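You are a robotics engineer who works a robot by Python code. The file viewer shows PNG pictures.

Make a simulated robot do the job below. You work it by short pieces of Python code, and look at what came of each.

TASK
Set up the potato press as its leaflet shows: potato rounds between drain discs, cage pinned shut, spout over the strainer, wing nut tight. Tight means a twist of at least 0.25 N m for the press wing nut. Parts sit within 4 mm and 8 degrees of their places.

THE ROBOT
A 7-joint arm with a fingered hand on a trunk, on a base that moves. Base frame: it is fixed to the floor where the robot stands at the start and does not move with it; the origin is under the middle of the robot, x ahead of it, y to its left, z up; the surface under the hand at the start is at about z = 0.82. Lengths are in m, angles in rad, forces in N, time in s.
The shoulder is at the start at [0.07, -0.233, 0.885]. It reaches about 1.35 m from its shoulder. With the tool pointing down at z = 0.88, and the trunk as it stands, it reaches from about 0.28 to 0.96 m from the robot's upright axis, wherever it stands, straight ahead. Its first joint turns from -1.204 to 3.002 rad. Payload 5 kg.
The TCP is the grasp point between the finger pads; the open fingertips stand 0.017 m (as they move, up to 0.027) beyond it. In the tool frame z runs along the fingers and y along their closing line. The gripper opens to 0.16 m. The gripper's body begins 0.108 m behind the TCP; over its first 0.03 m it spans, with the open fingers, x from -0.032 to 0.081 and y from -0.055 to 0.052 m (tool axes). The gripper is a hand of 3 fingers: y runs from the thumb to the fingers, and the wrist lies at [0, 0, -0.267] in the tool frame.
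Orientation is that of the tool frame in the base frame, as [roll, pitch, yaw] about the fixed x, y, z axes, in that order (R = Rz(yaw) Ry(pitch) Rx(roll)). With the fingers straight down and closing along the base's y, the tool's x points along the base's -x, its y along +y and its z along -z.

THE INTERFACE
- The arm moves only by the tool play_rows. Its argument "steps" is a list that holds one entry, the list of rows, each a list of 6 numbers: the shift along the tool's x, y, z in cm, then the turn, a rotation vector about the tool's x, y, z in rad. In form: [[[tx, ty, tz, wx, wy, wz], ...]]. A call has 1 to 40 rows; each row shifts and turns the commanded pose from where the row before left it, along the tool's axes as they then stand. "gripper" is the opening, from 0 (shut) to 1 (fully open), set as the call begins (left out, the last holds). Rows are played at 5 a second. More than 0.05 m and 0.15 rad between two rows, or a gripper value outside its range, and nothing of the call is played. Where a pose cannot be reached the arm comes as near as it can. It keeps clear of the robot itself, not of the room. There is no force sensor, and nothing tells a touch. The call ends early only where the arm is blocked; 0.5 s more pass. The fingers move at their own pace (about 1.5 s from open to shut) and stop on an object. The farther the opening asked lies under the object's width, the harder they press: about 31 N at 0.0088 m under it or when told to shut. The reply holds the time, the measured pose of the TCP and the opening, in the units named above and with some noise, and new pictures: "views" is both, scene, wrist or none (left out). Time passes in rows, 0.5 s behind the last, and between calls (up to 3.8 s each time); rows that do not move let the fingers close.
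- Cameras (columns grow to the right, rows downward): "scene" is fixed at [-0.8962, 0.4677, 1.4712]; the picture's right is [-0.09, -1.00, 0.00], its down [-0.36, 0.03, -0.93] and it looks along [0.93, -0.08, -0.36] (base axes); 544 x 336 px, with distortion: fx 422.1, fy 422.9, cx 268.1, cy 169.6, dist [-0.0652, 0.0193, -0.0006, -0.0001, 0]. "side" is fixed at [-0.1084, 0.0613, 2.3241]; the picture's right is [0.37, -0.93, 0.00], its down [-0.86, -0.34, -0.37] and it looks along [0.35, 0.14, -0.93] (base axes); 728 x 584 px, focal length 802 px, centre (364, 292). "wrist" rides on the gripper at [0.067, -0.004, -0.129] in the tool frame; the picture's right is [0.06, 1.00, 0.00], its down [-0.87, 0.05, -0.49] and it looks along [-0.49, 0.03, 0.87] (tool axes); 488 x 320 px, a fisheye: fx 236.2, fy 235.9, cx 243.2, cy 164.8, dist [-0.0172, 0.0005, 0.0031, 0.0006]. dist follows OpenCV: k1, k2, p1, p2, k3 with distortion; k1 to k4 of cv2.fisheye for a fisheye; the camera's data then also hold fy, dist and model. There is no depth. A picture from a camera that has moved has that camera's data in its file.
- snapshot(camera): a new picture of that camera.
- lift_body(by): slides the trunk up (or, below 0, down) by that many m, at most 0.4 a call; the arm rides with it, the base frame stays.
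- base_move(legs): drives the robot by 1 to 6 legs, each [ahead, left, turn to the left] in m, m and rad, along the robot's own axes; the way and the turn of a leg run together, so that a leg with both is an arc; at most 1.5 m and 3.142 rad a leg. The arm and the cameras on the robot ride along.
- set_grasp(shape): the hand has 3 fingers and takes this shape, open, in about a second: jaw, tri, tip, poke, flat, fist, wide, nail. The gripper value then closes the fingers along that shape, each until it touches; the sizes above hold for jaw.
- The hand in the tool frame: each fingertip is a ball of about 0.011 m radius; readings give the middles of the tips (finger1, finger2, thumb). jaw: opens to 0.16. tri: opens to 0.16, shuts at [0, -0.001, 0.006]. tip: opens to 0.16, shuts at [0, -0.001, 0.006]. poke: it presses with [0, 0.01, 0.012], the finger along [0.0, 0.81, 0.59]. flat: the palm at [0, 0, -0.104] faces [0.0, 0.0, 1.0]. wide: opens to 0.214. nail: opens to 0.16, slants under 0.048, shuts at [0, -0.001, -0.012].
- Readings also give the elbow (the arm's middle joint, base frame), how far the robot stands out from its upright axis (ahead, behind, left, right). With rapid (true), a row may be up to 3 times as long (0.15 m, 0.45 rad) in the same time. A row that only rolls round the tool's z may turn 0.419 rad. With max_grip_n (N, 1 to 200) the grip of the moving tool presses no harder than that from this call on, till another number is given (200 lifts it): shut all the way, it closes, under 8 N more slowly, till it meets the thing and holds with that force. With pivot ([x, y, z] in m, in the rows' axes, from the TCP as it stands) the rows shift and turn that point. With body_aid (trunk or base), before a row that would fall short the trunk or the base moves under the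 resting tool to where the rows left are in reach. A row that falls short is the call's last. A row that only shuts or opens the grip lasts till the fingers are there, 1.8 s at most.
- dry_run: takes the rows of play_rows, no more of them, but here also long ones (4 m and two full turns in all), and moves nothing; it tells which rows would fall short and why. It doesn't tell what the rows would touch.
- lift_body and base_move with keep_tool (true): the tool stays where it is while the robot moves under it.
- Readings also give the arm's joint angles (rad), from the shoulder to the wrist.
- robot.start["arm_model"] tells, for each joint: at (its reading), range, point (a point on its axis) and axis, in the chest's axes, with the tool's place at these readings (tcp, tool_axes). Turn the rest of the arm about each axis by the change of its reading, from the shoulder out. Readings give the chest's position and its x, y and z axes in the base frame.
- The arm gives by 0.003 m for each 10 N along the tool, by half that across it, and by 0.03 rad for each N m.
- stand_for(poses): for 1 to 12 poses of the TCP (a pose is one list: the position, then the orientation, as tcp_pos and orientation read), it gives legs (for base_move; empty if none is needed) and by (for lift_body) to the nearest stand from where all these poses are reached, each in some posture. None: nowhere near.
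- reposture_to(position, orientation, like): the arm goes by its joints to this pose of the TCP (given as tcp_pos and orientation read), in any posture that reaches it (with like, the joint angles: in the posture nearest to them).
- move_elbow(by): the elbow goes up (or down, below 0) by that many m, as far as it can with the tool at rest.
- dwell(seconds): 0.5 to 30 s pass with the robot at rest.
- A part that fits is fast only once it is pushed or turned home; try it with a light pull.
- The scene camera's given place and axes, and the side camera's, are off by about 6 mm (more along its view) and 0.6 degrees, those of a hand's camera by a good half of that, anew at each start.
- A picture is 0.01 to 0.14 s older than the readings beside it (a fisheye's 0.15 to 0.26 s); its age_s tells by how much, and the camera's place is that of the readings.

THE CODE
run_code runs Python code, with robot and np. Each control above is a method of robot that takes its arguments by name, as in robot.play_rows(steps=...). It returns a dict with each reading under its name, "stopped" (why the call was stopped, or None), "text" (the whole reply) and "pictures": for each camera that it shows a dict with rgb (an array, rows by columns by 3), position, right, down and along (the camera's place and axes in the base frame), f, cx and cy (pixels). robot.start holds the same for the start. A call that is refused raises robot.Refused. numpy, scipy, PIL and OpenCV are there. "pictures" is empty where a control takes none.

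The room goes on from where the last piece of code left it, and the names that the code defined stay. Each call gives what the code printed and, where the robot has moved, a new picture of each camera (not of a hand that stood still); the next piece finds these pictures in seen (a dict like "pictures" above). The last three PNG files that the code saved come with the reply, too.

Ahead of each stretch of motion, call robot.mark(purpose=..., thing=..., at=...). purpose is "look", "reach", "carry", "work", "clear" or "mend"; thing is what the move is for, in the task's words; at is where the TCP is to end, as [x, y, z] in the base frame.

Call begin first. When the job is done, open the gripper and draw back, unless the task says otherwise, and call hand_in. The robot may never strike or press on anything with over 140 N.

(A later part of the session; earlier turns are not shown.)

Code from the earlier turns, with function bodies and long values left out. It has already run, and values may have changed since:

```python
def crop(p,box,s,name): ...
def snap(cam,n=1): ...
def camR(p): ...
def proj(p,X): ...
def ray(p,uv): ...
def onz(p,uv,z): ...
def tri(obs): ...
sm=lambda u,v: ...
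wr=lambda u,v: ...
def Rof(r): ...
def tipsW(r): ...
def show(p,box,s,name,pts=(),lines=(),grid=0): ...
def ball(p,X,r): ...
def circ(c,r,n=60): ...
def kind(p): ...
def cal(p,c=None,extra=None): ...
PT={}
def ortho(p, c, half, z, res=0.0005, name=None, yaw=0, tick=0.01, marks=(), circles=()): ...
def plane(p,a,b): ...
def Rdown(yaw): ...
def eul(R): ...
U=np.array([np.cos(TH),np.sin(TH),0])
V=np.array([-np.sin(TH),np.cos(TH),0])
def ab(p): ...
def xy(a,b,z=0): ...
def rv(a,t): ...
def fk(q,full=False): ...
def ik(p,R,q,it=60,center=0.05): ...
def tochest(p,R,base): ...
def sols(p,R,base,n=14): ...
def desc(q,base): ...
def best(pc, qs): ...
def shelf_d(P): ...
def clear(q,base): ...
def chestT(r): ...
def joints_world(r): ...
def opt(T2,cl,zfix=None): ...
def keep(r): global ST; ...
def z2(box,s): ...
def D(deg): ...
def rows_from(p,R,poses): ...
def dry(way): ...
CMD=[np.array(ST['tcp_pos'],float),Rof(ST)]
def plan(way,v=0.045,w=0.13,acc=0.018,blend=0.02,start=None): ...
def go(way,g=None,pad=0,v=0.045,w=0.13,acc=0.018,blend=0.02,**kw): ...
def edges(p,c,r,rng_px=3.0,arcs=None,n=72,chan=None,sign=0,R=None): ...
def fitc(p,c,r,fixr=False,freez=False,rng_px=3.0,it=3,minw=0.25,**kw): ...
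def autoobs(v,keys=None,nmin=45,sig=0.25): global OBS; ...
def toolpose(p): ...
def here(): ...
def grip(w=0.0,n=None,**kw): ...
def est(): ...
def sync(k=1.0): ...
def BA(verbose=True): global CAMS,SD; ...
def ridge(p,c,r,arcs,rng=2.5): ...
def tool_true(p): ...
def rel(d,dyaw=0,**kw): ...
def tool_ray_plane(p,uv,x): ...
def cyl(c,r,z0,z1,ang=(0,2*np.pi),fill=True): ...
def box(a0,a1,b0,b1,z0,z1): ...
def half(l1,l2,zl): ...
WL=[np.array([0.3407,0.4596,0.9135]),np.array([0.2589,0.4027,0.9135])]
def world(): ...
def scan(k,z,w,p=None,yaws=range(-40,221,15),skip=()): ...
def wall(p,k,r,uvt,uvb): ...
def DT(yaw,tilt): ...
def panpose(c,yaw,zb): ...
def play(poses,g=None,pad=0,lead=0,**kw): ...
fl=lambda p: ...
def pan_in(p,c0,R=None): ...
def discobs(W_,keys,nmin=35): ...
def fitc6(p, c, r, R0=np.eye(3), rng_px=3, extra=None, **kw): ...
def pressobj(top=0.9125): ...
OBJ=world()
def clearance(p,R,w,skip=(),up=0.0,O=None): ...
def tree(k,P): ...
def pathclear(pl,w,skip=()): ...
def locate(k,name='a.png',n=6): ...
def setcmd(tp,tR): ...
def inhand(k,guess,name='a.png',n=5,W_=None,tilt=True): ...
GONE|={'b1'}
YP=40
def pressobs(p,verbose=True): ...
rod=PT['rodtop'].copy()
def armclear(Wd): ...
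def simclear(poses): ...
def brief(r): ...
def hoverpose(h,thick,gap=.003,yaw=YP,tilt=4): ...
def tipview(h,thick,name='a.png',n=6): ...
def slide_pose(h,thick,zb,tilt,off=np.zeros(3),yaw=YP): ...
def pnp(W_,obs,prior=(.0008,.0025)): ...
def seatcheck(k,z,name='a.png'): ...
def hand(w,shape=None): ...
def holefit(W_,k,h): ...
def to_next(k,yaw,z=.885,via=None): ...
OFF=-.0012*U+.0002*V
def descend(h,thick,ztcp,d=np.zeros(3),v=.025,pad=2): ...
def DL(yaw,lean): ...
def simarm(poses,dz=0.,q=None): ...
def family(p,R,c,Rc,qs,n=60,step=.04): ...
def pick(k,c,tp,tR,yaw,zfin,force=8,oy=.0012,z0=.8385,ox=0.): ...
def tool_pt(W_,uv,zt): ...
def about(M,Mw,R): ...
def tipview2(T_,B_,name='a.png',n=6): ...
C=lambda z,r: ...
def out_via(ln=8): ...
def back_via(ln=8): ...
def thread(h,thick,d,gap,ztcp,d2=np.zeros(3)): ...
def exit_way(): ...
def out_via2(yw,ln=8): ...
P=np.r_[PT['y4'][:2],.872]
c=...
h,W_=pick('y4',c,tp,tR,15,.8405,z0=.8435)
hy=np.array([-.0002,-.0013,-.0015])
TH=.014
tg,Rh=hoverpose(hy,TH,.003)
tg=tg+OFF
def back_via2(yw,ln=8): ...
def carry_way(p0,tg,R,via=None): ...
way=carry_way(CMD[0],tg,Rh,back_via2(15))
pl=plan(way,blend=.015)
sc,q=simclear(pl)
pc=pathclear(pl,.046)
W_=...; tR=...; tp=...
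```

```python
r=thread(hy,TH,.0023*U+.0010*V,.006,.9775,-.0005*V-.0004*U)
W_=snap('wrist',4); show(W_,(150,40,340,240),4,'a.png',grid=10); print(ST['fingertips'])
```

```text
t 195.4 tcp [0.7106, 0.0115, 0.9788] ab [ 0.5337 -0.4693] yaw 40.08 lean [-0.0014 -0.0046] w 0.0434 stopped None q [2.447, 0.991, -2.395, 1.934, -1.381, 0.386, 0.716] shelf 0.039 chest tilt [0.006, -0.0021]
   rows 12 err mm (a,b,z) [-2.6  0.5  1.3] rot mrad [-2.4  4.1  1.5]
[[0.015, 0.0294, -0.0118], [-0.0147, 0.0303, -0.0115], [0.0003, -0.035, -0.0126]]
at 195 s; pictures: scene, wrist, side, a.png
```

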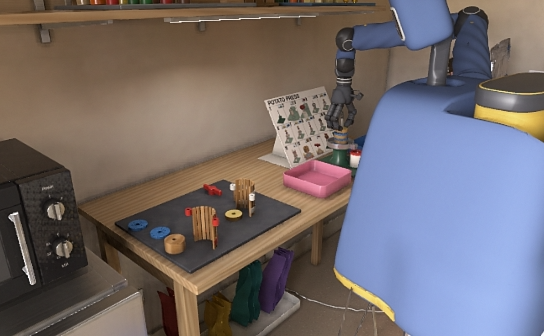

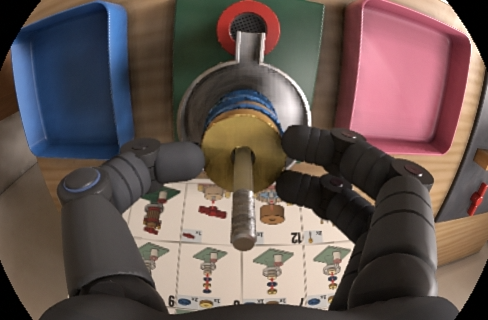

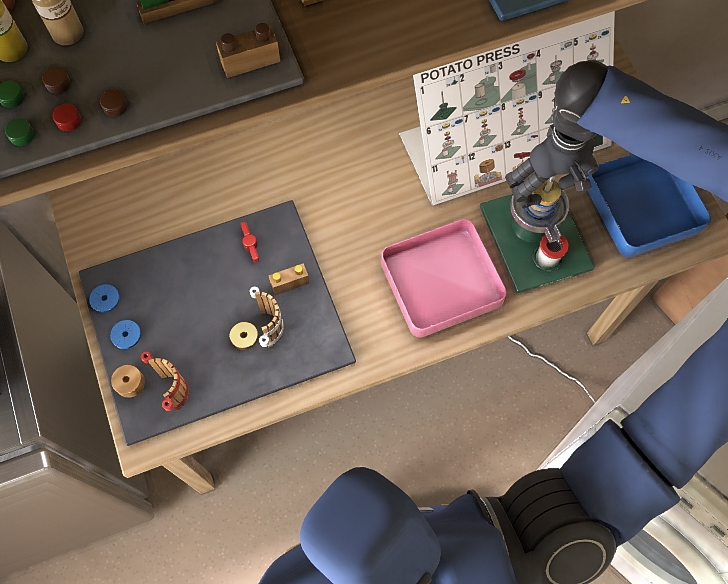

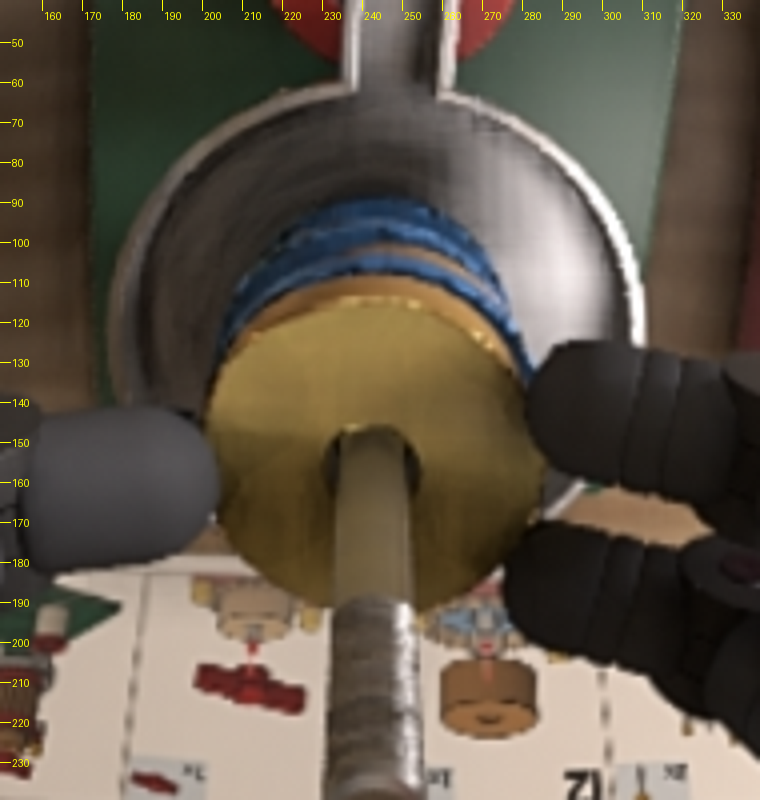

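```python
robot.mark(purpose='clear',thing='third potato round',at=fl(CMD[0]))
r=play([],g=.060,pad=3)
W_=seatcheck('y4',.9775)
OBJ.update(pressobj(.978)); sync(.7)
P=np.r_[PT['b4'][:2],.88]
way=exit_way()+[(xy(.56,.08,.965),D(42)),(xy(.61,.27,.925),D(40)),(P+[0,0,.012]-.02*V+.003*U,D(40)),(P,D(40))]; pl=plan(way); sc,q=simclear(pl); pc=pathclear(pl,.06); print(len(pl),sc,q); print(pc)
```

```text
t 197.2 tcp [0.7108, 0.0113, 0.9791] ab [ 0.5337 -0.4696] yaw 40.08 lean [-0.0014 -0.0046] w 0.0598 stopped None q [2.447, 0.991, -2.395, 1.934, -1.381, 0.386, 0.716] shelf 0.039 chest tilt [0.0059, -0.0022]
   rows 3 err mm (a,b,z) [-2.6  0.2  1.6] rot mrad [-2.4  4.1  1.5]
seated at [0.7127 0.0109 0.9763] expected z 0.9775 0.36 24
23 [0.044 0.064 0.082 0.087 0.092 0.09  0.084 0.078 0.073 0.067 0.062 0.056 0.049 0.041 0.034 0.027 0.023 0.02  0.019 0.024 0.032 0.041 0.046] [ 2.0354 -0.3172 -1.9691  1.4298 -1.0854  0.5103  1.7125]
[(0.0008, 'stack'), (0.0081, 'stack'), (0.0259, 'stack'), (0.0358, 'stack'), (0.0533, 'stack'), (0.0765, 'rod'), (0.1043, 'stack'), (0.11, 'pink'), (0.1075, 'pink'), (0.1045, 'pink'), (0.103, 'pink'), (0.0761, 'white'), (0.0481, 'white'), (0.0292, 'white'), (0.0257, 'white'), (0.0286, 'white'), (0.0229, 'white'), (0.0297, 'white'), (0.0529, 'white'), (0.0674, 'red'), (0.0558, 'b4'), (0.0416, 'b4'), (0.0354, 'b4')]
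at 197 s; pictures: scene, wrist, side, a.png
```

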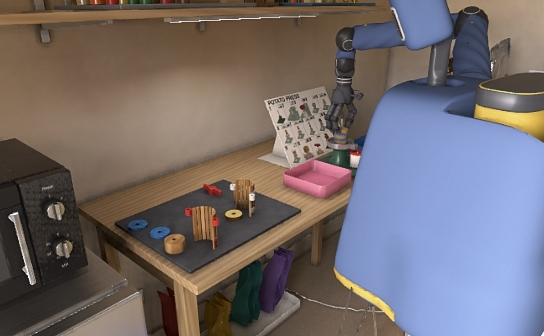

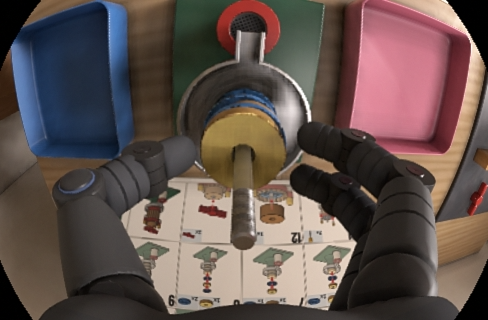

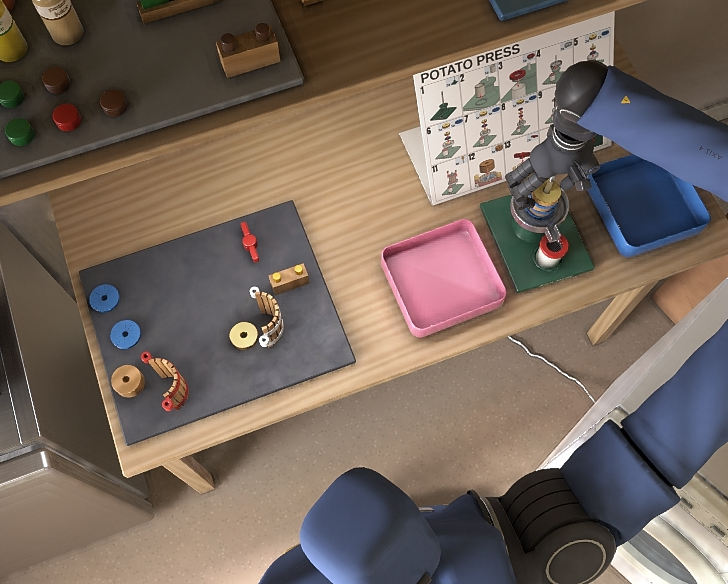

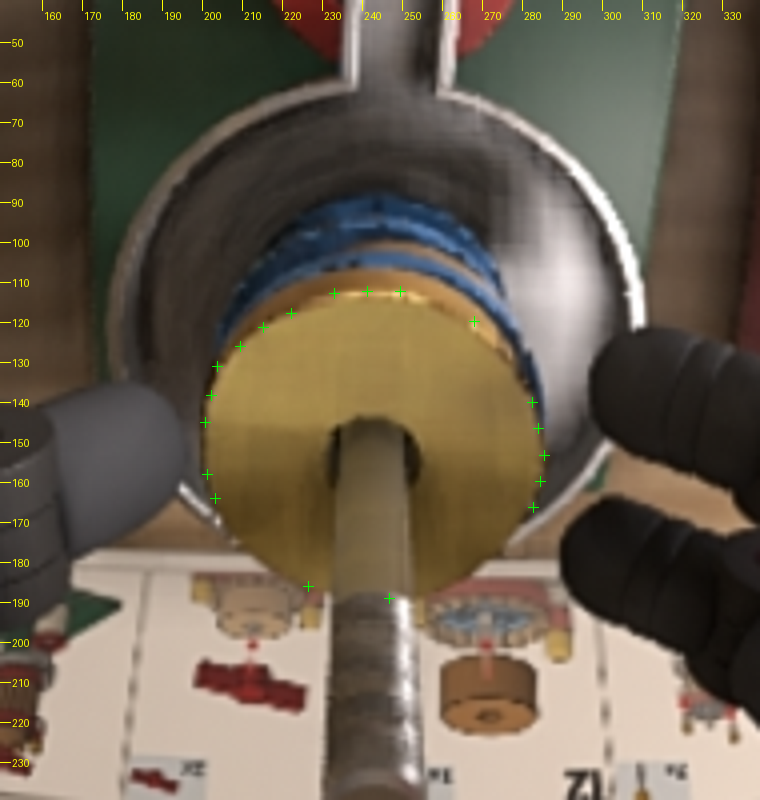

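```python
robot.mark(purpose='reach',thing='fourth drain disc',at=fl(PT['b4']))
r=play(pl,pad=2)
W_,p,tp,tR,c=locate('b4'); B4V=W_; B4P=p
```

```text
t 203.2 tcp [0.1912, 0.6792, 0.88] ab [0.5982 0.3742] yaw 40.43 lean [ 0.0003 -0.0019] w 0.0598 stopped None q [2.035, -0.305, -1.963, 1.442, -1.087, 0.503, 1.709] shelf 0.042 chest tilt [0.0035, 0.0029]
   rows 25 err mm (a,b,z) [1.5 0.7 0. ] rot mrad [-1.6  1.1  7.5]
b4 shift from map mm [1.2 1.3] 0.2 67
pnp [ 0.2 -1.  -1.6  2.6 -1.6  1.4] [[0.2, -0.1], [-0.1, 0.1], [-0.1, -0.2]]
  fit [0.1904 0.6776 0.8371] r 29.12 0.12 71 freez [0.1901 0.6773 0.8383] tcp [0.1903 0.6784 0.8807] read [0.1912, 0.6792, 0.88] in tool [ 0.0003 -0.0006  0.0436]
at 203 s; pictures: scene, wrist, side, a.png
```

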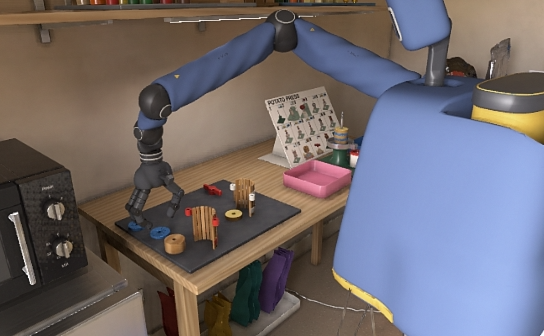

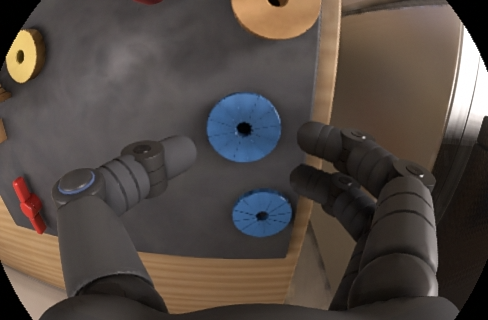

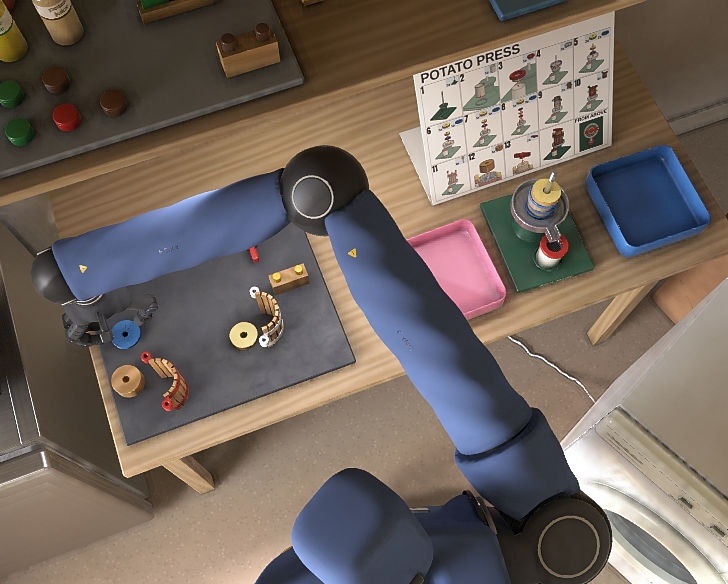

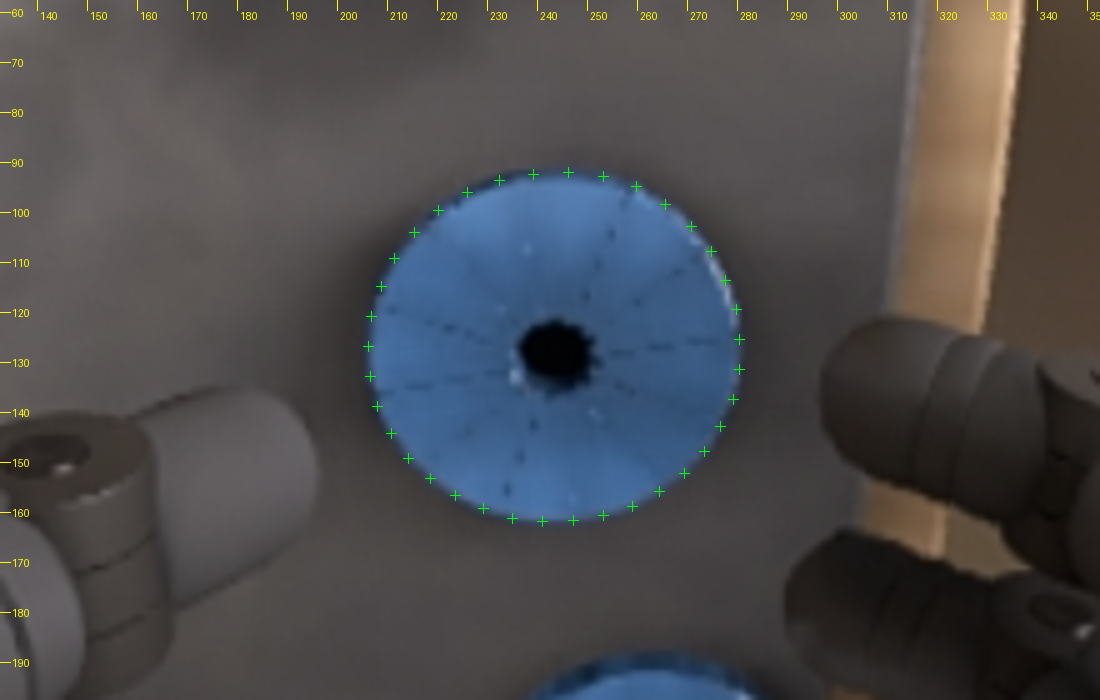

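```python
h,W_=pick('b4',c,tp,tR,40,.836,z0=.840); B4V2=W_
if ST['width']>.04 and h[2]<.0028:
    robot.mark(purpose='carry',thing='fourth drain disc',at=fl(np.r_[rod[:2],.985]))
    r=rel([0,0,.032],v=.008,acc=.004,pad=1)
    h2,W2=inhand('b4',h,'b.png'); hh,E=holefit(W2,'b4',h)
```

```text
t 204.4 tcp [0.1927, 0.6745, 0.8429] ab [0.5962 0.3697] yaw 39.68 lean [-0.0007 -0.0039] w 0.0598 stopped None q [1.984, -0.309, -1.983, 1.45, -1.075, 0.452, 1.724] shelf 0.045 chest tilt [0.0035, 0.0026]
   rows 6 err mm (a,b,z) [-0.4 -2.7  2.9] rot mrad [-2.5  3.1 -5.5]
[[0.0151, 0.0402, -0.0035], [-0.0147, 0.0408, -0.0033], [0.0003, -0.042, -0.0043]]
t 205.9 tcp [0.1914, 0.6757, 0.8361] ab [0.596  0.3715] yaw 39.8 lean [-0.0006 -0.0039] w 0.0469 stopped None q [1.976, -0.312, -1.988, 1.443, -1.073, 0.449, 1.721] shelf 0.048 chest tilt [0.0034, 0.0028]
   rows 5 err mm (a,b,z) [-0.5 -0.9  0.1] rot mrad [-2.5  3.1 -3.5]
[[0.0151, 0.0334, -0.0116], [-0.0146, 0.0331, -0.01], [0.0008, -0.037, -0.0117]]
  in tool mm [-0.2 -0.4  0.4] tilt(tool) [ 0.079 -0.001] 0.23 48 world [0.1939 0.6778 0.8356]
t 207.2 tcp [0.1909, 0.6762, 0.8681] ab [0.596  0.3722] yaw 39.8 lean [-0.0013 -0.0031] w 0.0459 stopped None q [2.019, -0.304, -1.967, 1.45, -1.082, 0.485, 1.723] shelf 0.043 chest tilt [0.0034, 0.0028]
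   rows 6 err mm (a,b,z) [-0.6 -0.2  0.1] rot mrad [-1.5  3.1 -3.5]
  in tool mm [-0.3 -0.7  0.9] tilt(tool) [0.088 0.003] 0.22 53 world [0.1927 0.6768 0.8676]
  hole in tool mm [ 0.4 -1.   0.4] r 4.93 0.36 33
at 207 s; pictures: scene, wrist, side, a.png, b.png
```

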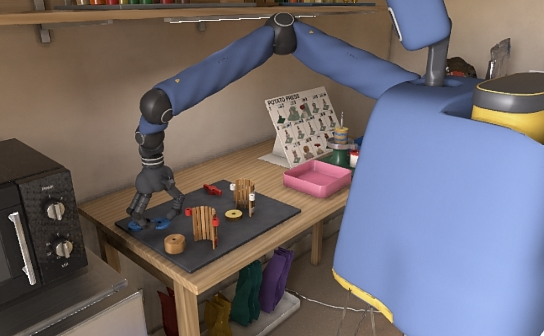

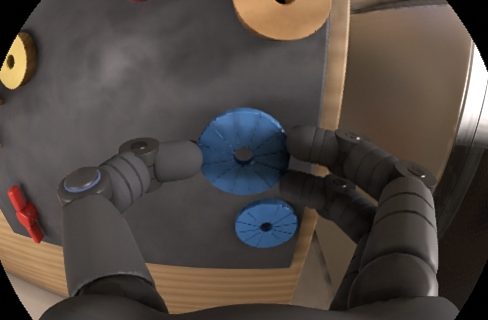

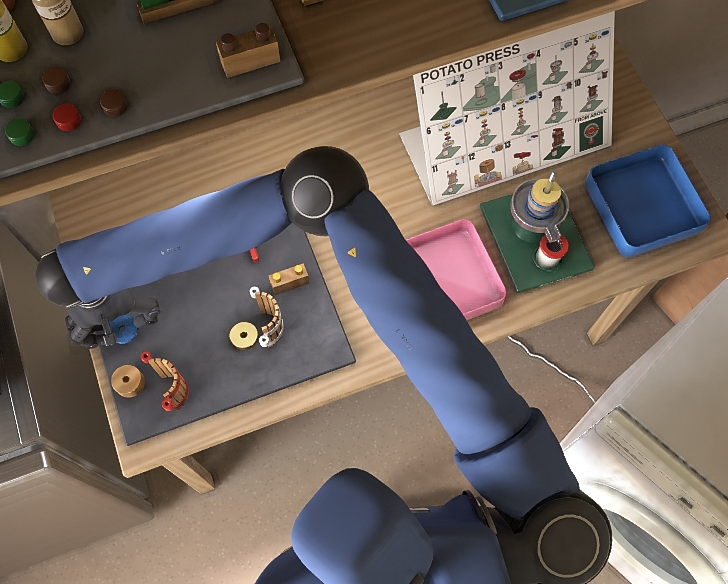

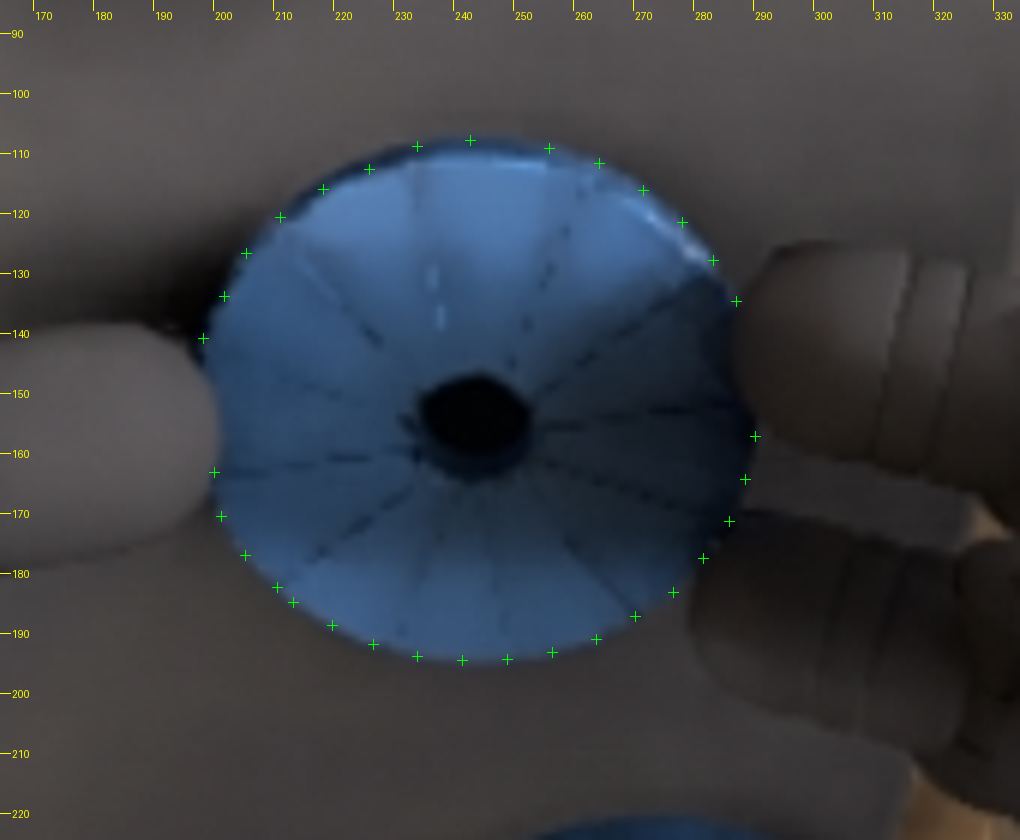

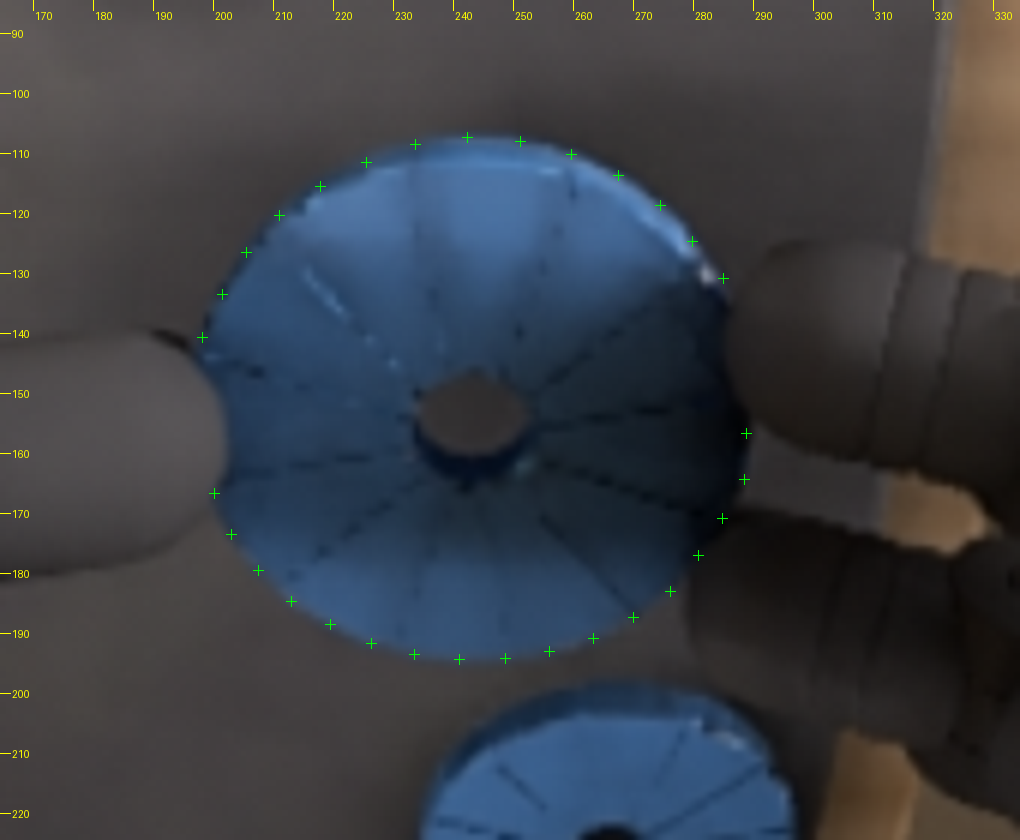

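```python
GONE.add('b4'); hb=np.array([-.0004,-.0008,.0001])
tg,Rh=hoverpose(hb,.0068,.003); tg=tg+OFF+.0005*U+.0005*V
way=carry_way(CMD[0],tg,Rh,[(xy(.603,.31,.925),D(40)),(xy(.55,.12,.972),D(42))])
pl=plan(way,blend=.015); sc,q=simclear(pl); pc=pathclear(pl,.046); print(len(pl),sc,pc)
if sc.min()>=.010 and min(c[0] for c in pc)>.012:
    r=play(pl,pad=3)
    W_,p,tp,tR=tipview(hb,.0068)
```

```text
22 [0.038 0.03  0.022 0.02  0.022 0.026 0.032 0.037 0.042 0.045 0.046 0.047 0.049 0.052 0.055 0.058 0.061 0.061 0.053 0.043 0.025 0.014] [(0.0472, 'block'), (0.0555, 'block'), (0.0607, 'red'), (0.0561, 'red'), (0.0509, 'white'), (0.0361, 'white'), (0.0336, 'white'), (0.042, 'white'), (0.0495, 'white'), (0.0579, 'white'), (0.0769, 'white'), (0.1054, 'white'), (0.1413, 'white'), (0.1509, 'pink'), (0.1585, 'pink'), (0.1347, 'rod'), (0.1024, 'rod'), (0.0729, 'rod'), (0.0421, 'rod'), (0.0248, 'rod'), (0.0184, 'rod'), (0.0208, 'rod')]
t 213.1 tcp [0.7095, 0.0095, 1.0575] ab [ 0.5316 -0.47  ] yaw 39.85 lean [0.0533 0.0453] w 0.0459 stopped None q [2.557, 1.011, -2.347, 1.939, -1.454, 0.422, 0.703] shelf 0.02 chest tilt [0.0057, -0.0023]
   rows 25 err mm (a,b,z) [-3.1  0.2 -1.9] rot mrad [ 0.6 -0.2 -2.5]
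pnp [-0.6  0.9  0.2 -2.2 -1.6  0.1] [[-0.2, 0.2], [0.1, -0.0]]
tcp [0.7108 0.009  1.0577] hole-rod mm (a,b,z of underside) [-3.2 -0.3  2.3]
ideal tip px [243.5421 148.5058] map tip px [243.9257 152.8041]
at 213 s; pictures: scene, wrist, side, a.png
```

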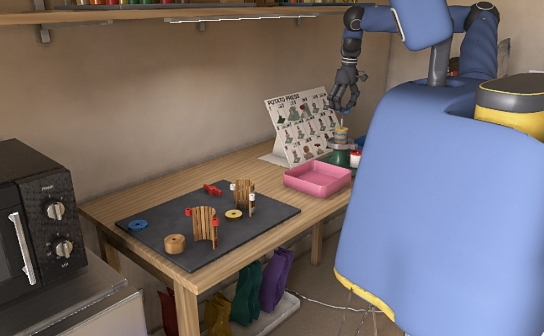

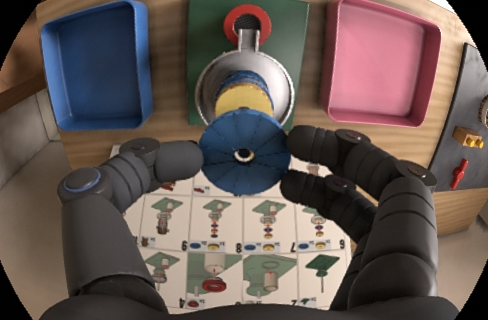

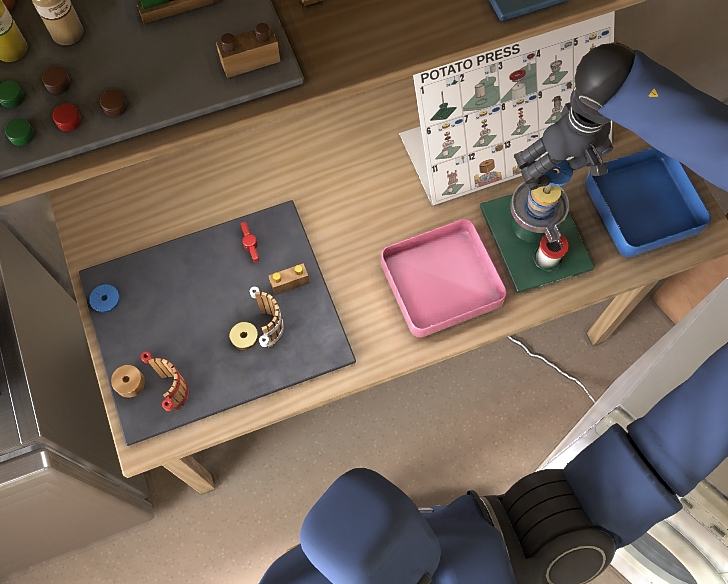

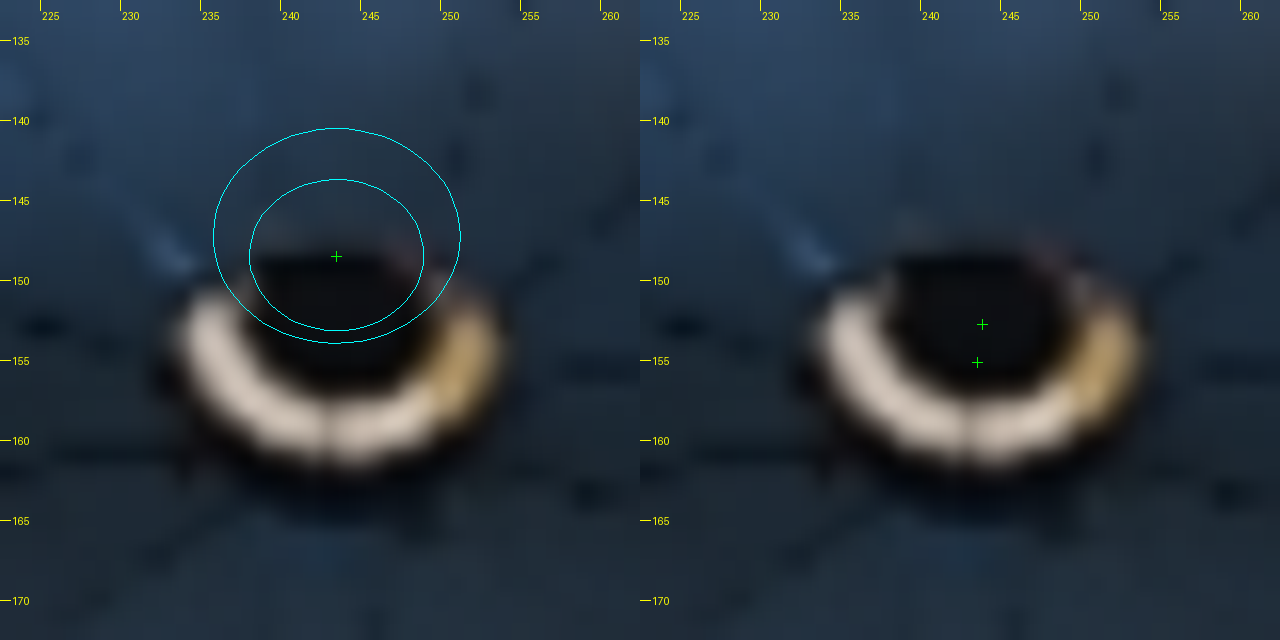

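```python
r=thread(hb,.0068,.0021*U+.0001*V,.002,.9885,-.0003*V)
W_=snap('wrist',4); show(W_,(150,40,340,240),4,'a.png',grid=10); print(ST['fingertips'])
```

```text
t 215.3 tcp [0.7113, 0.0114, 0.9872] ab [ 0.5342 -0.4698] yaw 39.85 lean [0.0021 0.0038] w 0.0459 stopped None q [2.447, 1.0, -2.37, 1.93, -1.4, 0.389, 0.716] shelf 0.034 chest tilt [0.0059, -0.0022]
   rows 11 err mm (a,b,z) [-2.8  0.6 -1.3] rot mrad [ 1.4 -4.1 -2.5]
[[0.0145, 0.0321, -0.0117], [-0.0148, 0.0337, -0.0108], [0.0004, -0.0362, -0.0108]]
at 215 s; pictures: scene, wrist, side, a.png
```

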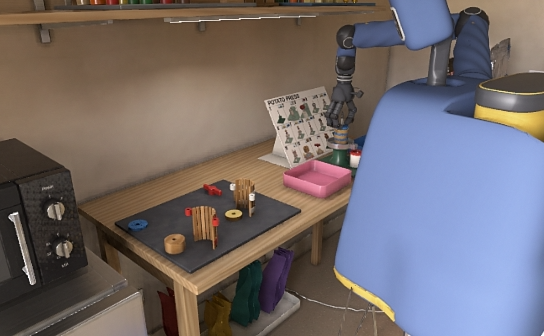

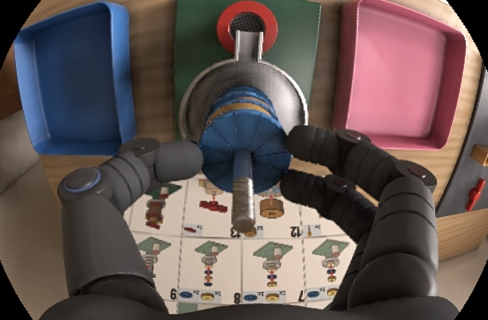

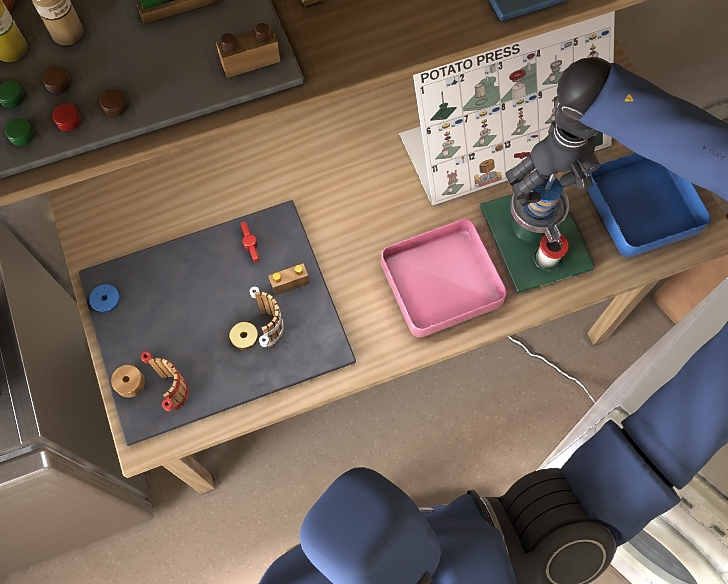

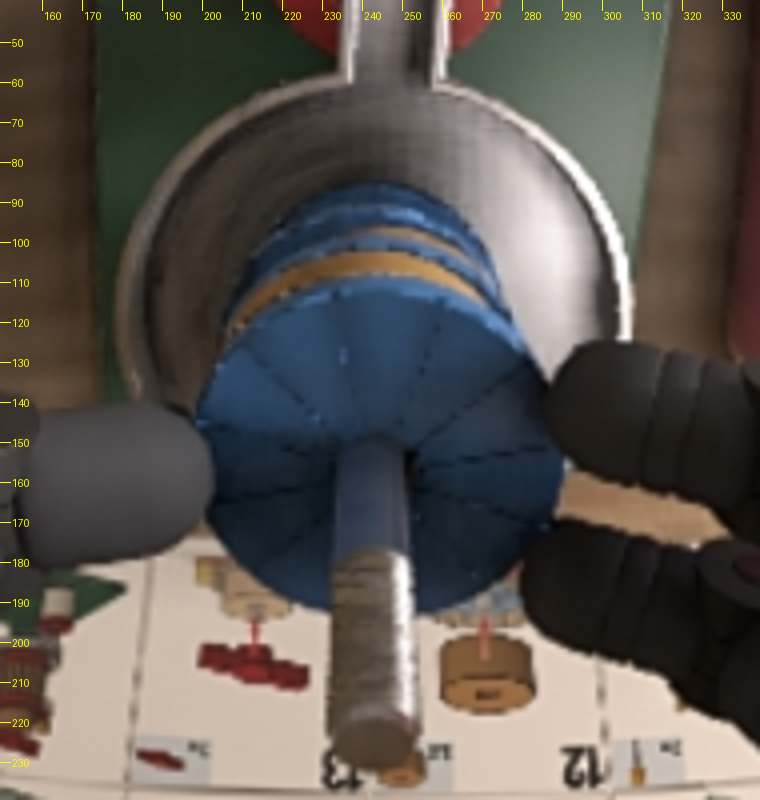

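```python
robot.mark(purpose='clear',thing='fourth drain disc',at=fl(CMD[0]))
r=play([],g=.060,pad=3)
W_=seatcheck('b4',.9845)
OBJ.update(pressobj(.985)); sync(.7)
for lean in (0,4):
  for ox in (0,.004):
    out=[]
    for yw in range(110,135,4):
        R=DT(yw,-lean); P=np.r_[PT['y2'][:2],.84]-D(yw)@np.array([ox,0,0])
        out.append((yw,round(1000*clearance(P,R,.058,('y2',),.1)[0],1),round(1000*clearance(P,R,.045,('y2',),.1)[0],1)))
    print(lean,ox,out)
```

```text
t 217.1 tcp [0.7115, 0.0113, 0.9874] ab [ 0.5343 -0.47  ] yaw 39.85 lean [0.0021 0.0038] w 0.0602 stopped None q [2.447, 1.0, -2.37, 1.93, -1.4, 0.387, 0.716] shelf 0.034 chest tilt [0.0059, -0.0022]
   rows 3 err mm (a,b,z) [-2.8  0.4 -1.1] rot mrad [ 1.4 -4.1 -2.5]
seated at [0.7125 0.0108 0.9879] expected z 0.9845 0.33 42
0 0 [(110, -3.0, -3.1), (114, 1.6, 1.6), (118, 6.1, 6.1), (122, 4.0, 3.7), (126, 0.3, 0.0), (130, -3.4, -3.6), (134, -6.9, -7.4)]
0 0.004 [(110, 0.9, 0.9), (114, 5.5, 5.5), (118, 10.0, 10.0), (122, 7.6, 7.3), (126, 3.9, 3.7), (130, 0.2, 0.0), (134, -3.4, -3.7)]
4 0 [(110, 1.5, 1.4), (114, 6.0, 6.0), (118, 8.3, 8.5), (122, 5.3, 5.5), (126, 2.3, 2.3), (130, -1.1, -1.1), (134, -4.6, -4.6)]
4 0.004 [(110, 5.4, 5.4), (114, 10.0, 9.9), (118, 12.3, 12.5), (122, 9.3, 9.5), (126, 6.3, 6.3), (130, 2.9, 2.9), (134, -0.6, -0.6)]
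at 217 s; pictures: scene, wrist, side, a.png
```

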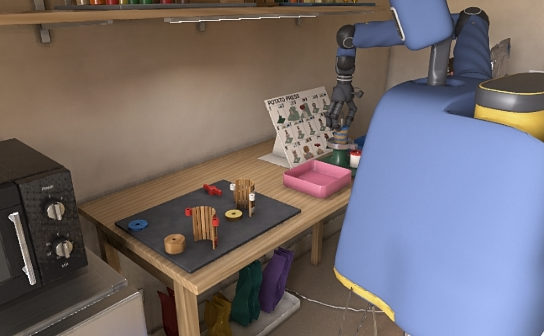

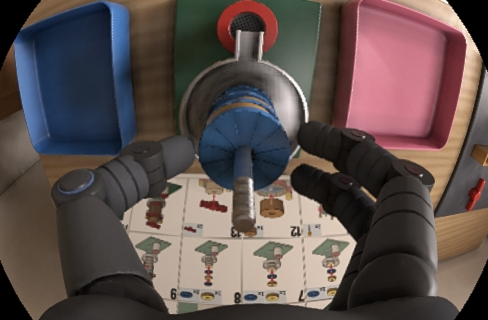

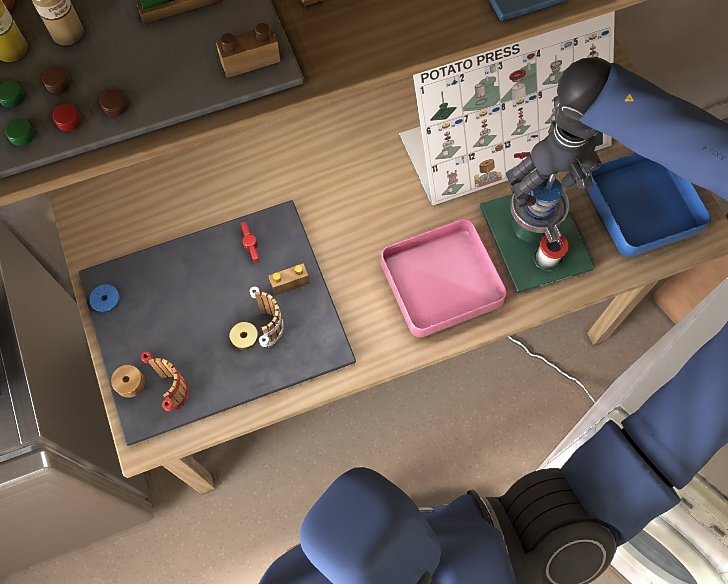

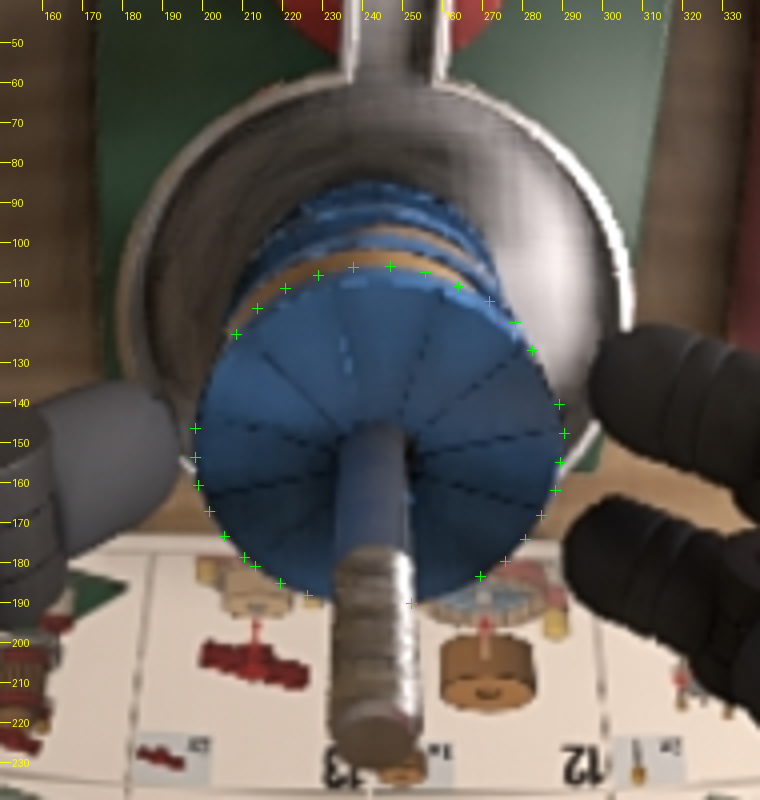

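```python
P=np.r_[PT['y2'][:2],.932]-D(118)@np.array([.014,0,0])
way=exit_way()+[(xy(.50,.08,.975),D(110)),(P+[0,0,.022]-.004*V,D(118)),(P,D(118))]; pl=plan(way,blend=.015); sc,q=simclear(pl); pc=pathclear(pl,.06); print(len(pl),sc,q); print(pc)
if sc.min()>=.011 and min(c[0] for c in pc[2:])>.016:
    robot.mark(purpose='reach',thing='fourth potato round',at=fl(PT['y2']))
    r=play(pl,g=.058,pad=2)
    W_,p,tp,tR,c=locate('y2'); Y2V=W_; Y2P=p
    show(W_,(100,0,400,200),4,'b.png',proj(p,WL),[proj(p,circ(l,.009)) for l in WL],grid=10)
```

```text
18 [0.037 0.059 0.077 0.083 0.089 0.091 0.09  0.089 0.087 0.086 0.084 0.083 0.079 0.074 0.068 0.061 0.057 0.054] [ 2.1904  0.0462 -1.9723  1.959  -1.0017  0.4405  0.4812]
[(0.0029, 'stack'), (0.0096, 'stack'), (0.0282, 'stack'), (0.0367, 'stack'), (0.0539, 'stack'), (0.0775, 'rod'), (0.106, 'stack'), (0.12, 'pink'), (0.1174, 'pink'), (0.1142, 'pink'), (0.1136, 'pink'), (0.0907, 'white'), (0.0602, 'white'), (0.041, 'white'), (0.033, 'white'), (0.0243, 'white'), (0.0236, 'white'), (0.0282, 'white')]
t 222.0 tcp [0.2657, 0.4722, 0.9315] ab [0.5142 0.1709] yaw 117.83 lean [-0.0028 -0.0003] w 0.0576 stopped None q [2.189, 0.056, -1.972, 1.972, -0.997, 0.433, 0.487] shelf 0.053 chest tilt [0.0042, 0.0015]
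   rows 20 err mm (a,b,z) [-1.  -0.5 -0.5] rot mrad [ 1.6  2.3 -2.9]
y2 shift from map mm [0.5 0.8] 0.23 56
pnp [ 0.4 -0.2  0.3  1.3  2.  -0.5] [[0.1, -0.1], [-0.0, 0.0]]
  fit [0.2726 0.4609 0.8436] r 26.64 0.21 58 freez [0.2727 0.4608 0.8439] tcp [0.2664 0.4721 0.9325] read [0.2657, 0.4722, 0.9315] in tool [ 0.013  -0.0008  0.0889]
at 222 s; pictures: scene, wrist, side, a.png, b.png
```

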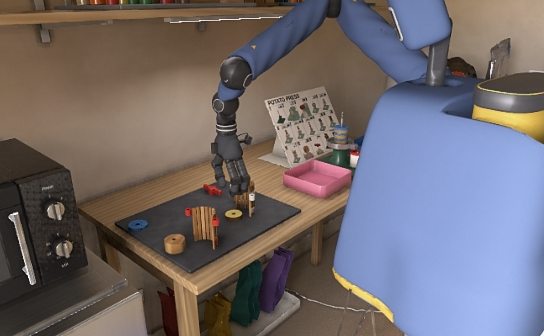

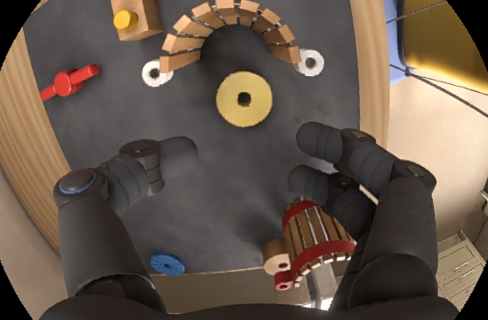

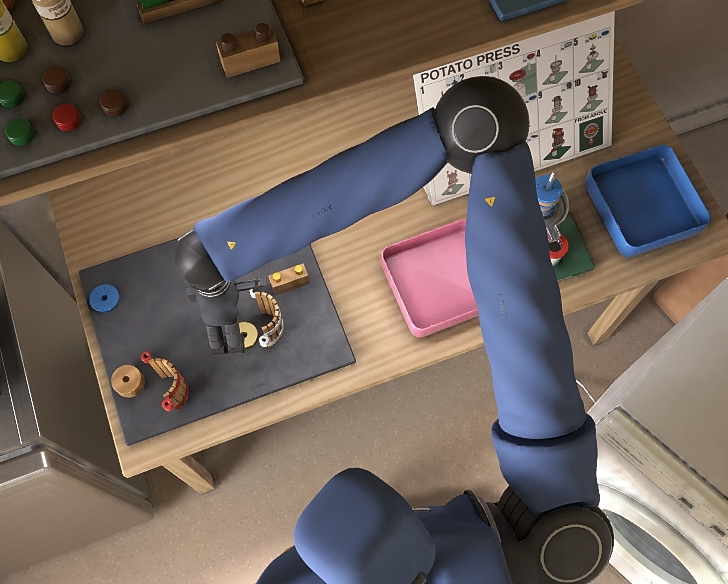

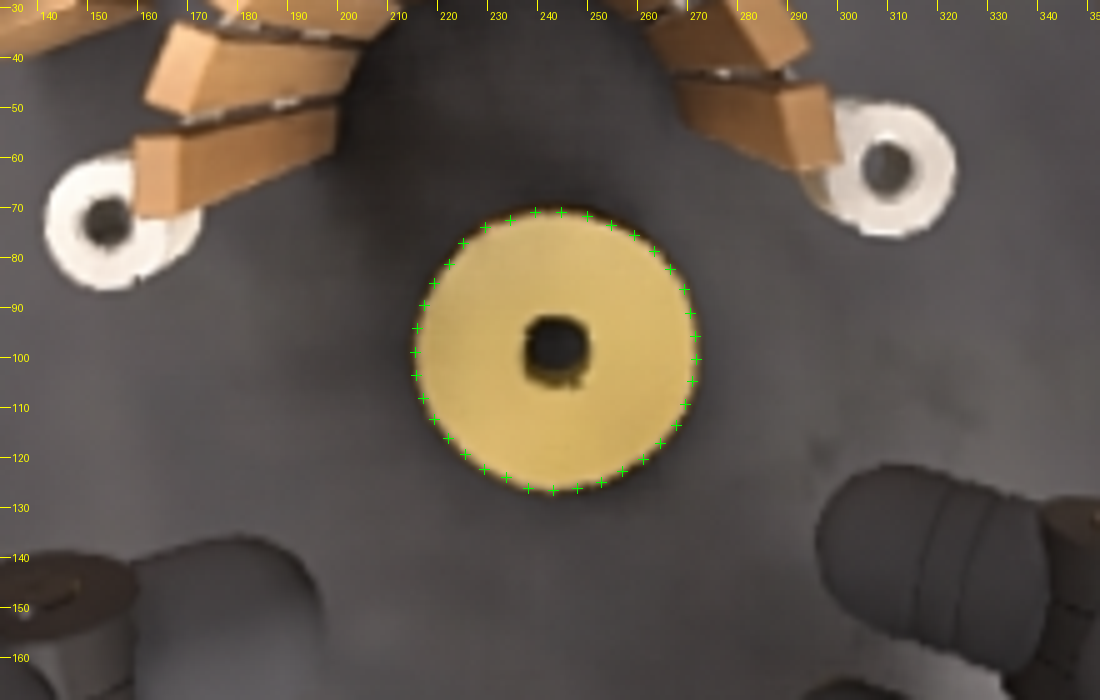

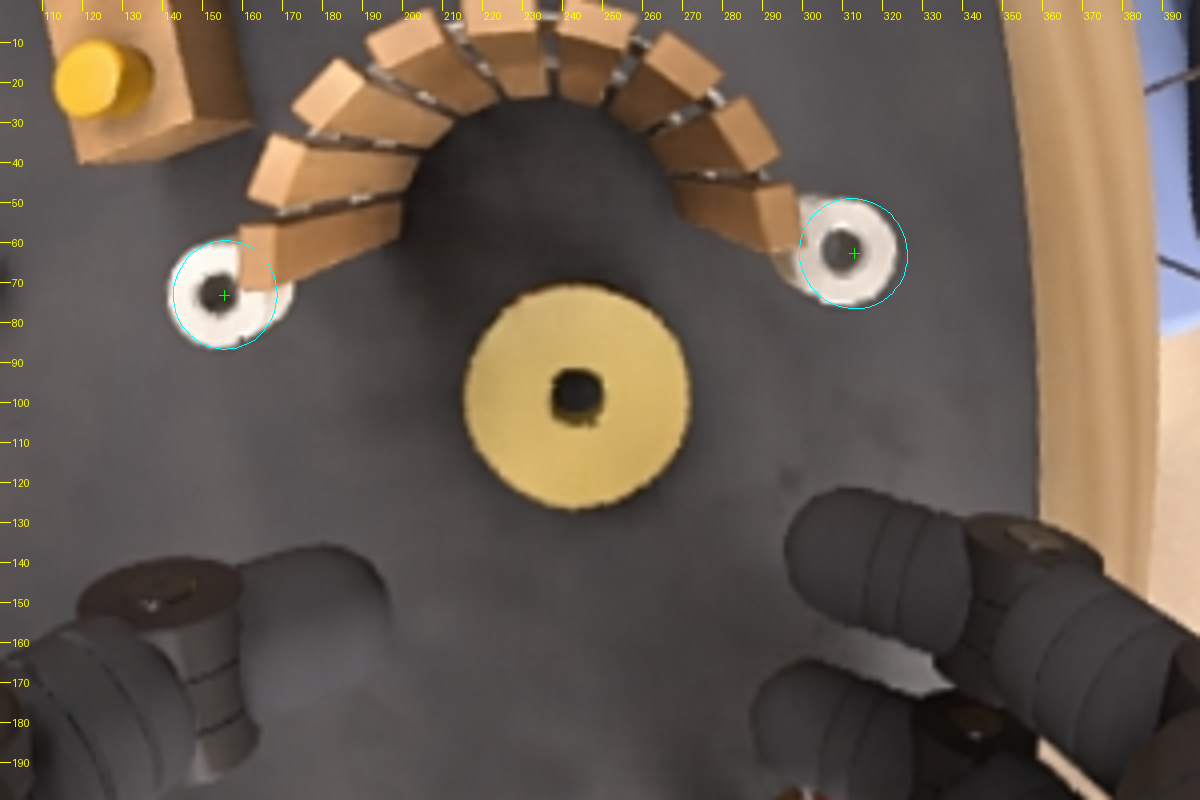

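```python
WL=[np.array(onz(p,np.array([[153.8,72.8]]),.9135)[0]),np.array(onz(p,np.array([[309.7,62.2]]),.9135)[0])]; print(WL,np.linalg.norm(WL[0]-WL[1]))
OBJ['white']=half(*WL,.9135)
print(clearance(np.r_[c[:2],.84]-D(118)@np.array([.0035,.0012,0]),D(118),.058,('y2',),.1))
h,W_=pick('y2',c,tp,tR,118,.840,z0=.843,ox=.0035); Y2V2=W_
hh,E=holefit(W_,'y2',h)
```

```text
[array([0.342 , 0.4598, 0.9135]), array([0.261 , 0.4036, 0.9135])] 0.09854683166351656
(0.0099, 'white')
t 223.9 tcp [0.2725, 0.4639, 0.8427] ab [0.5136 0.1602] yaw 117.83 lean [ 0.0033 -0.0028] w 0.0576 stopped None q [2.084, 0.031, -2.047, 1.99, -0.962, 0.293, 0.494] shelf 0.033 chest tilt [0.0044, 0.0016]
   rows 9 err mm (a,b,z) [-0.1 -0.8 -0.3] rot mrad [-4.3 -0.6 -2.9]
[[0.0149, 0.0402, -0.0038], [-0.0157, 0.0387, -0.0041], [0.0001, -0.0394, -0.0048]]
t 225.4 tcp [0.2728, 0.4635, 0.8421] ab [0.5136 0.1597] yaw 117.83 lean [ 0.005  -0.0019] w 0.0436 stopped None q [2.082, 0.031, -2.049, 1.99, -0.962, 0.29, 0.494] shelf 0.033 chest tilt [0.0043, 0.0015]
   rows 5 err mm (a,b,z) [-0.1 -1.3  2.1] rot mrad [-4.8 -2.5 -2.9]
[[0.0154, 0.03, -0.0124], [-0.0152, 0.0281, -0.0116], [0.0004, -0.0361, -0.0123]]
  in tool mm [-0.2 -1.7  3.3] tilt(tool) [ 0.15  -0.037] 0.26 48 world [0.2739 0.4656 0.837 ]
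  hole in tool mm [-0.5 -1.6  3.3] r 7.06 0.17 37
at 225 s; pictures: scene, wrist, side, a.png
```

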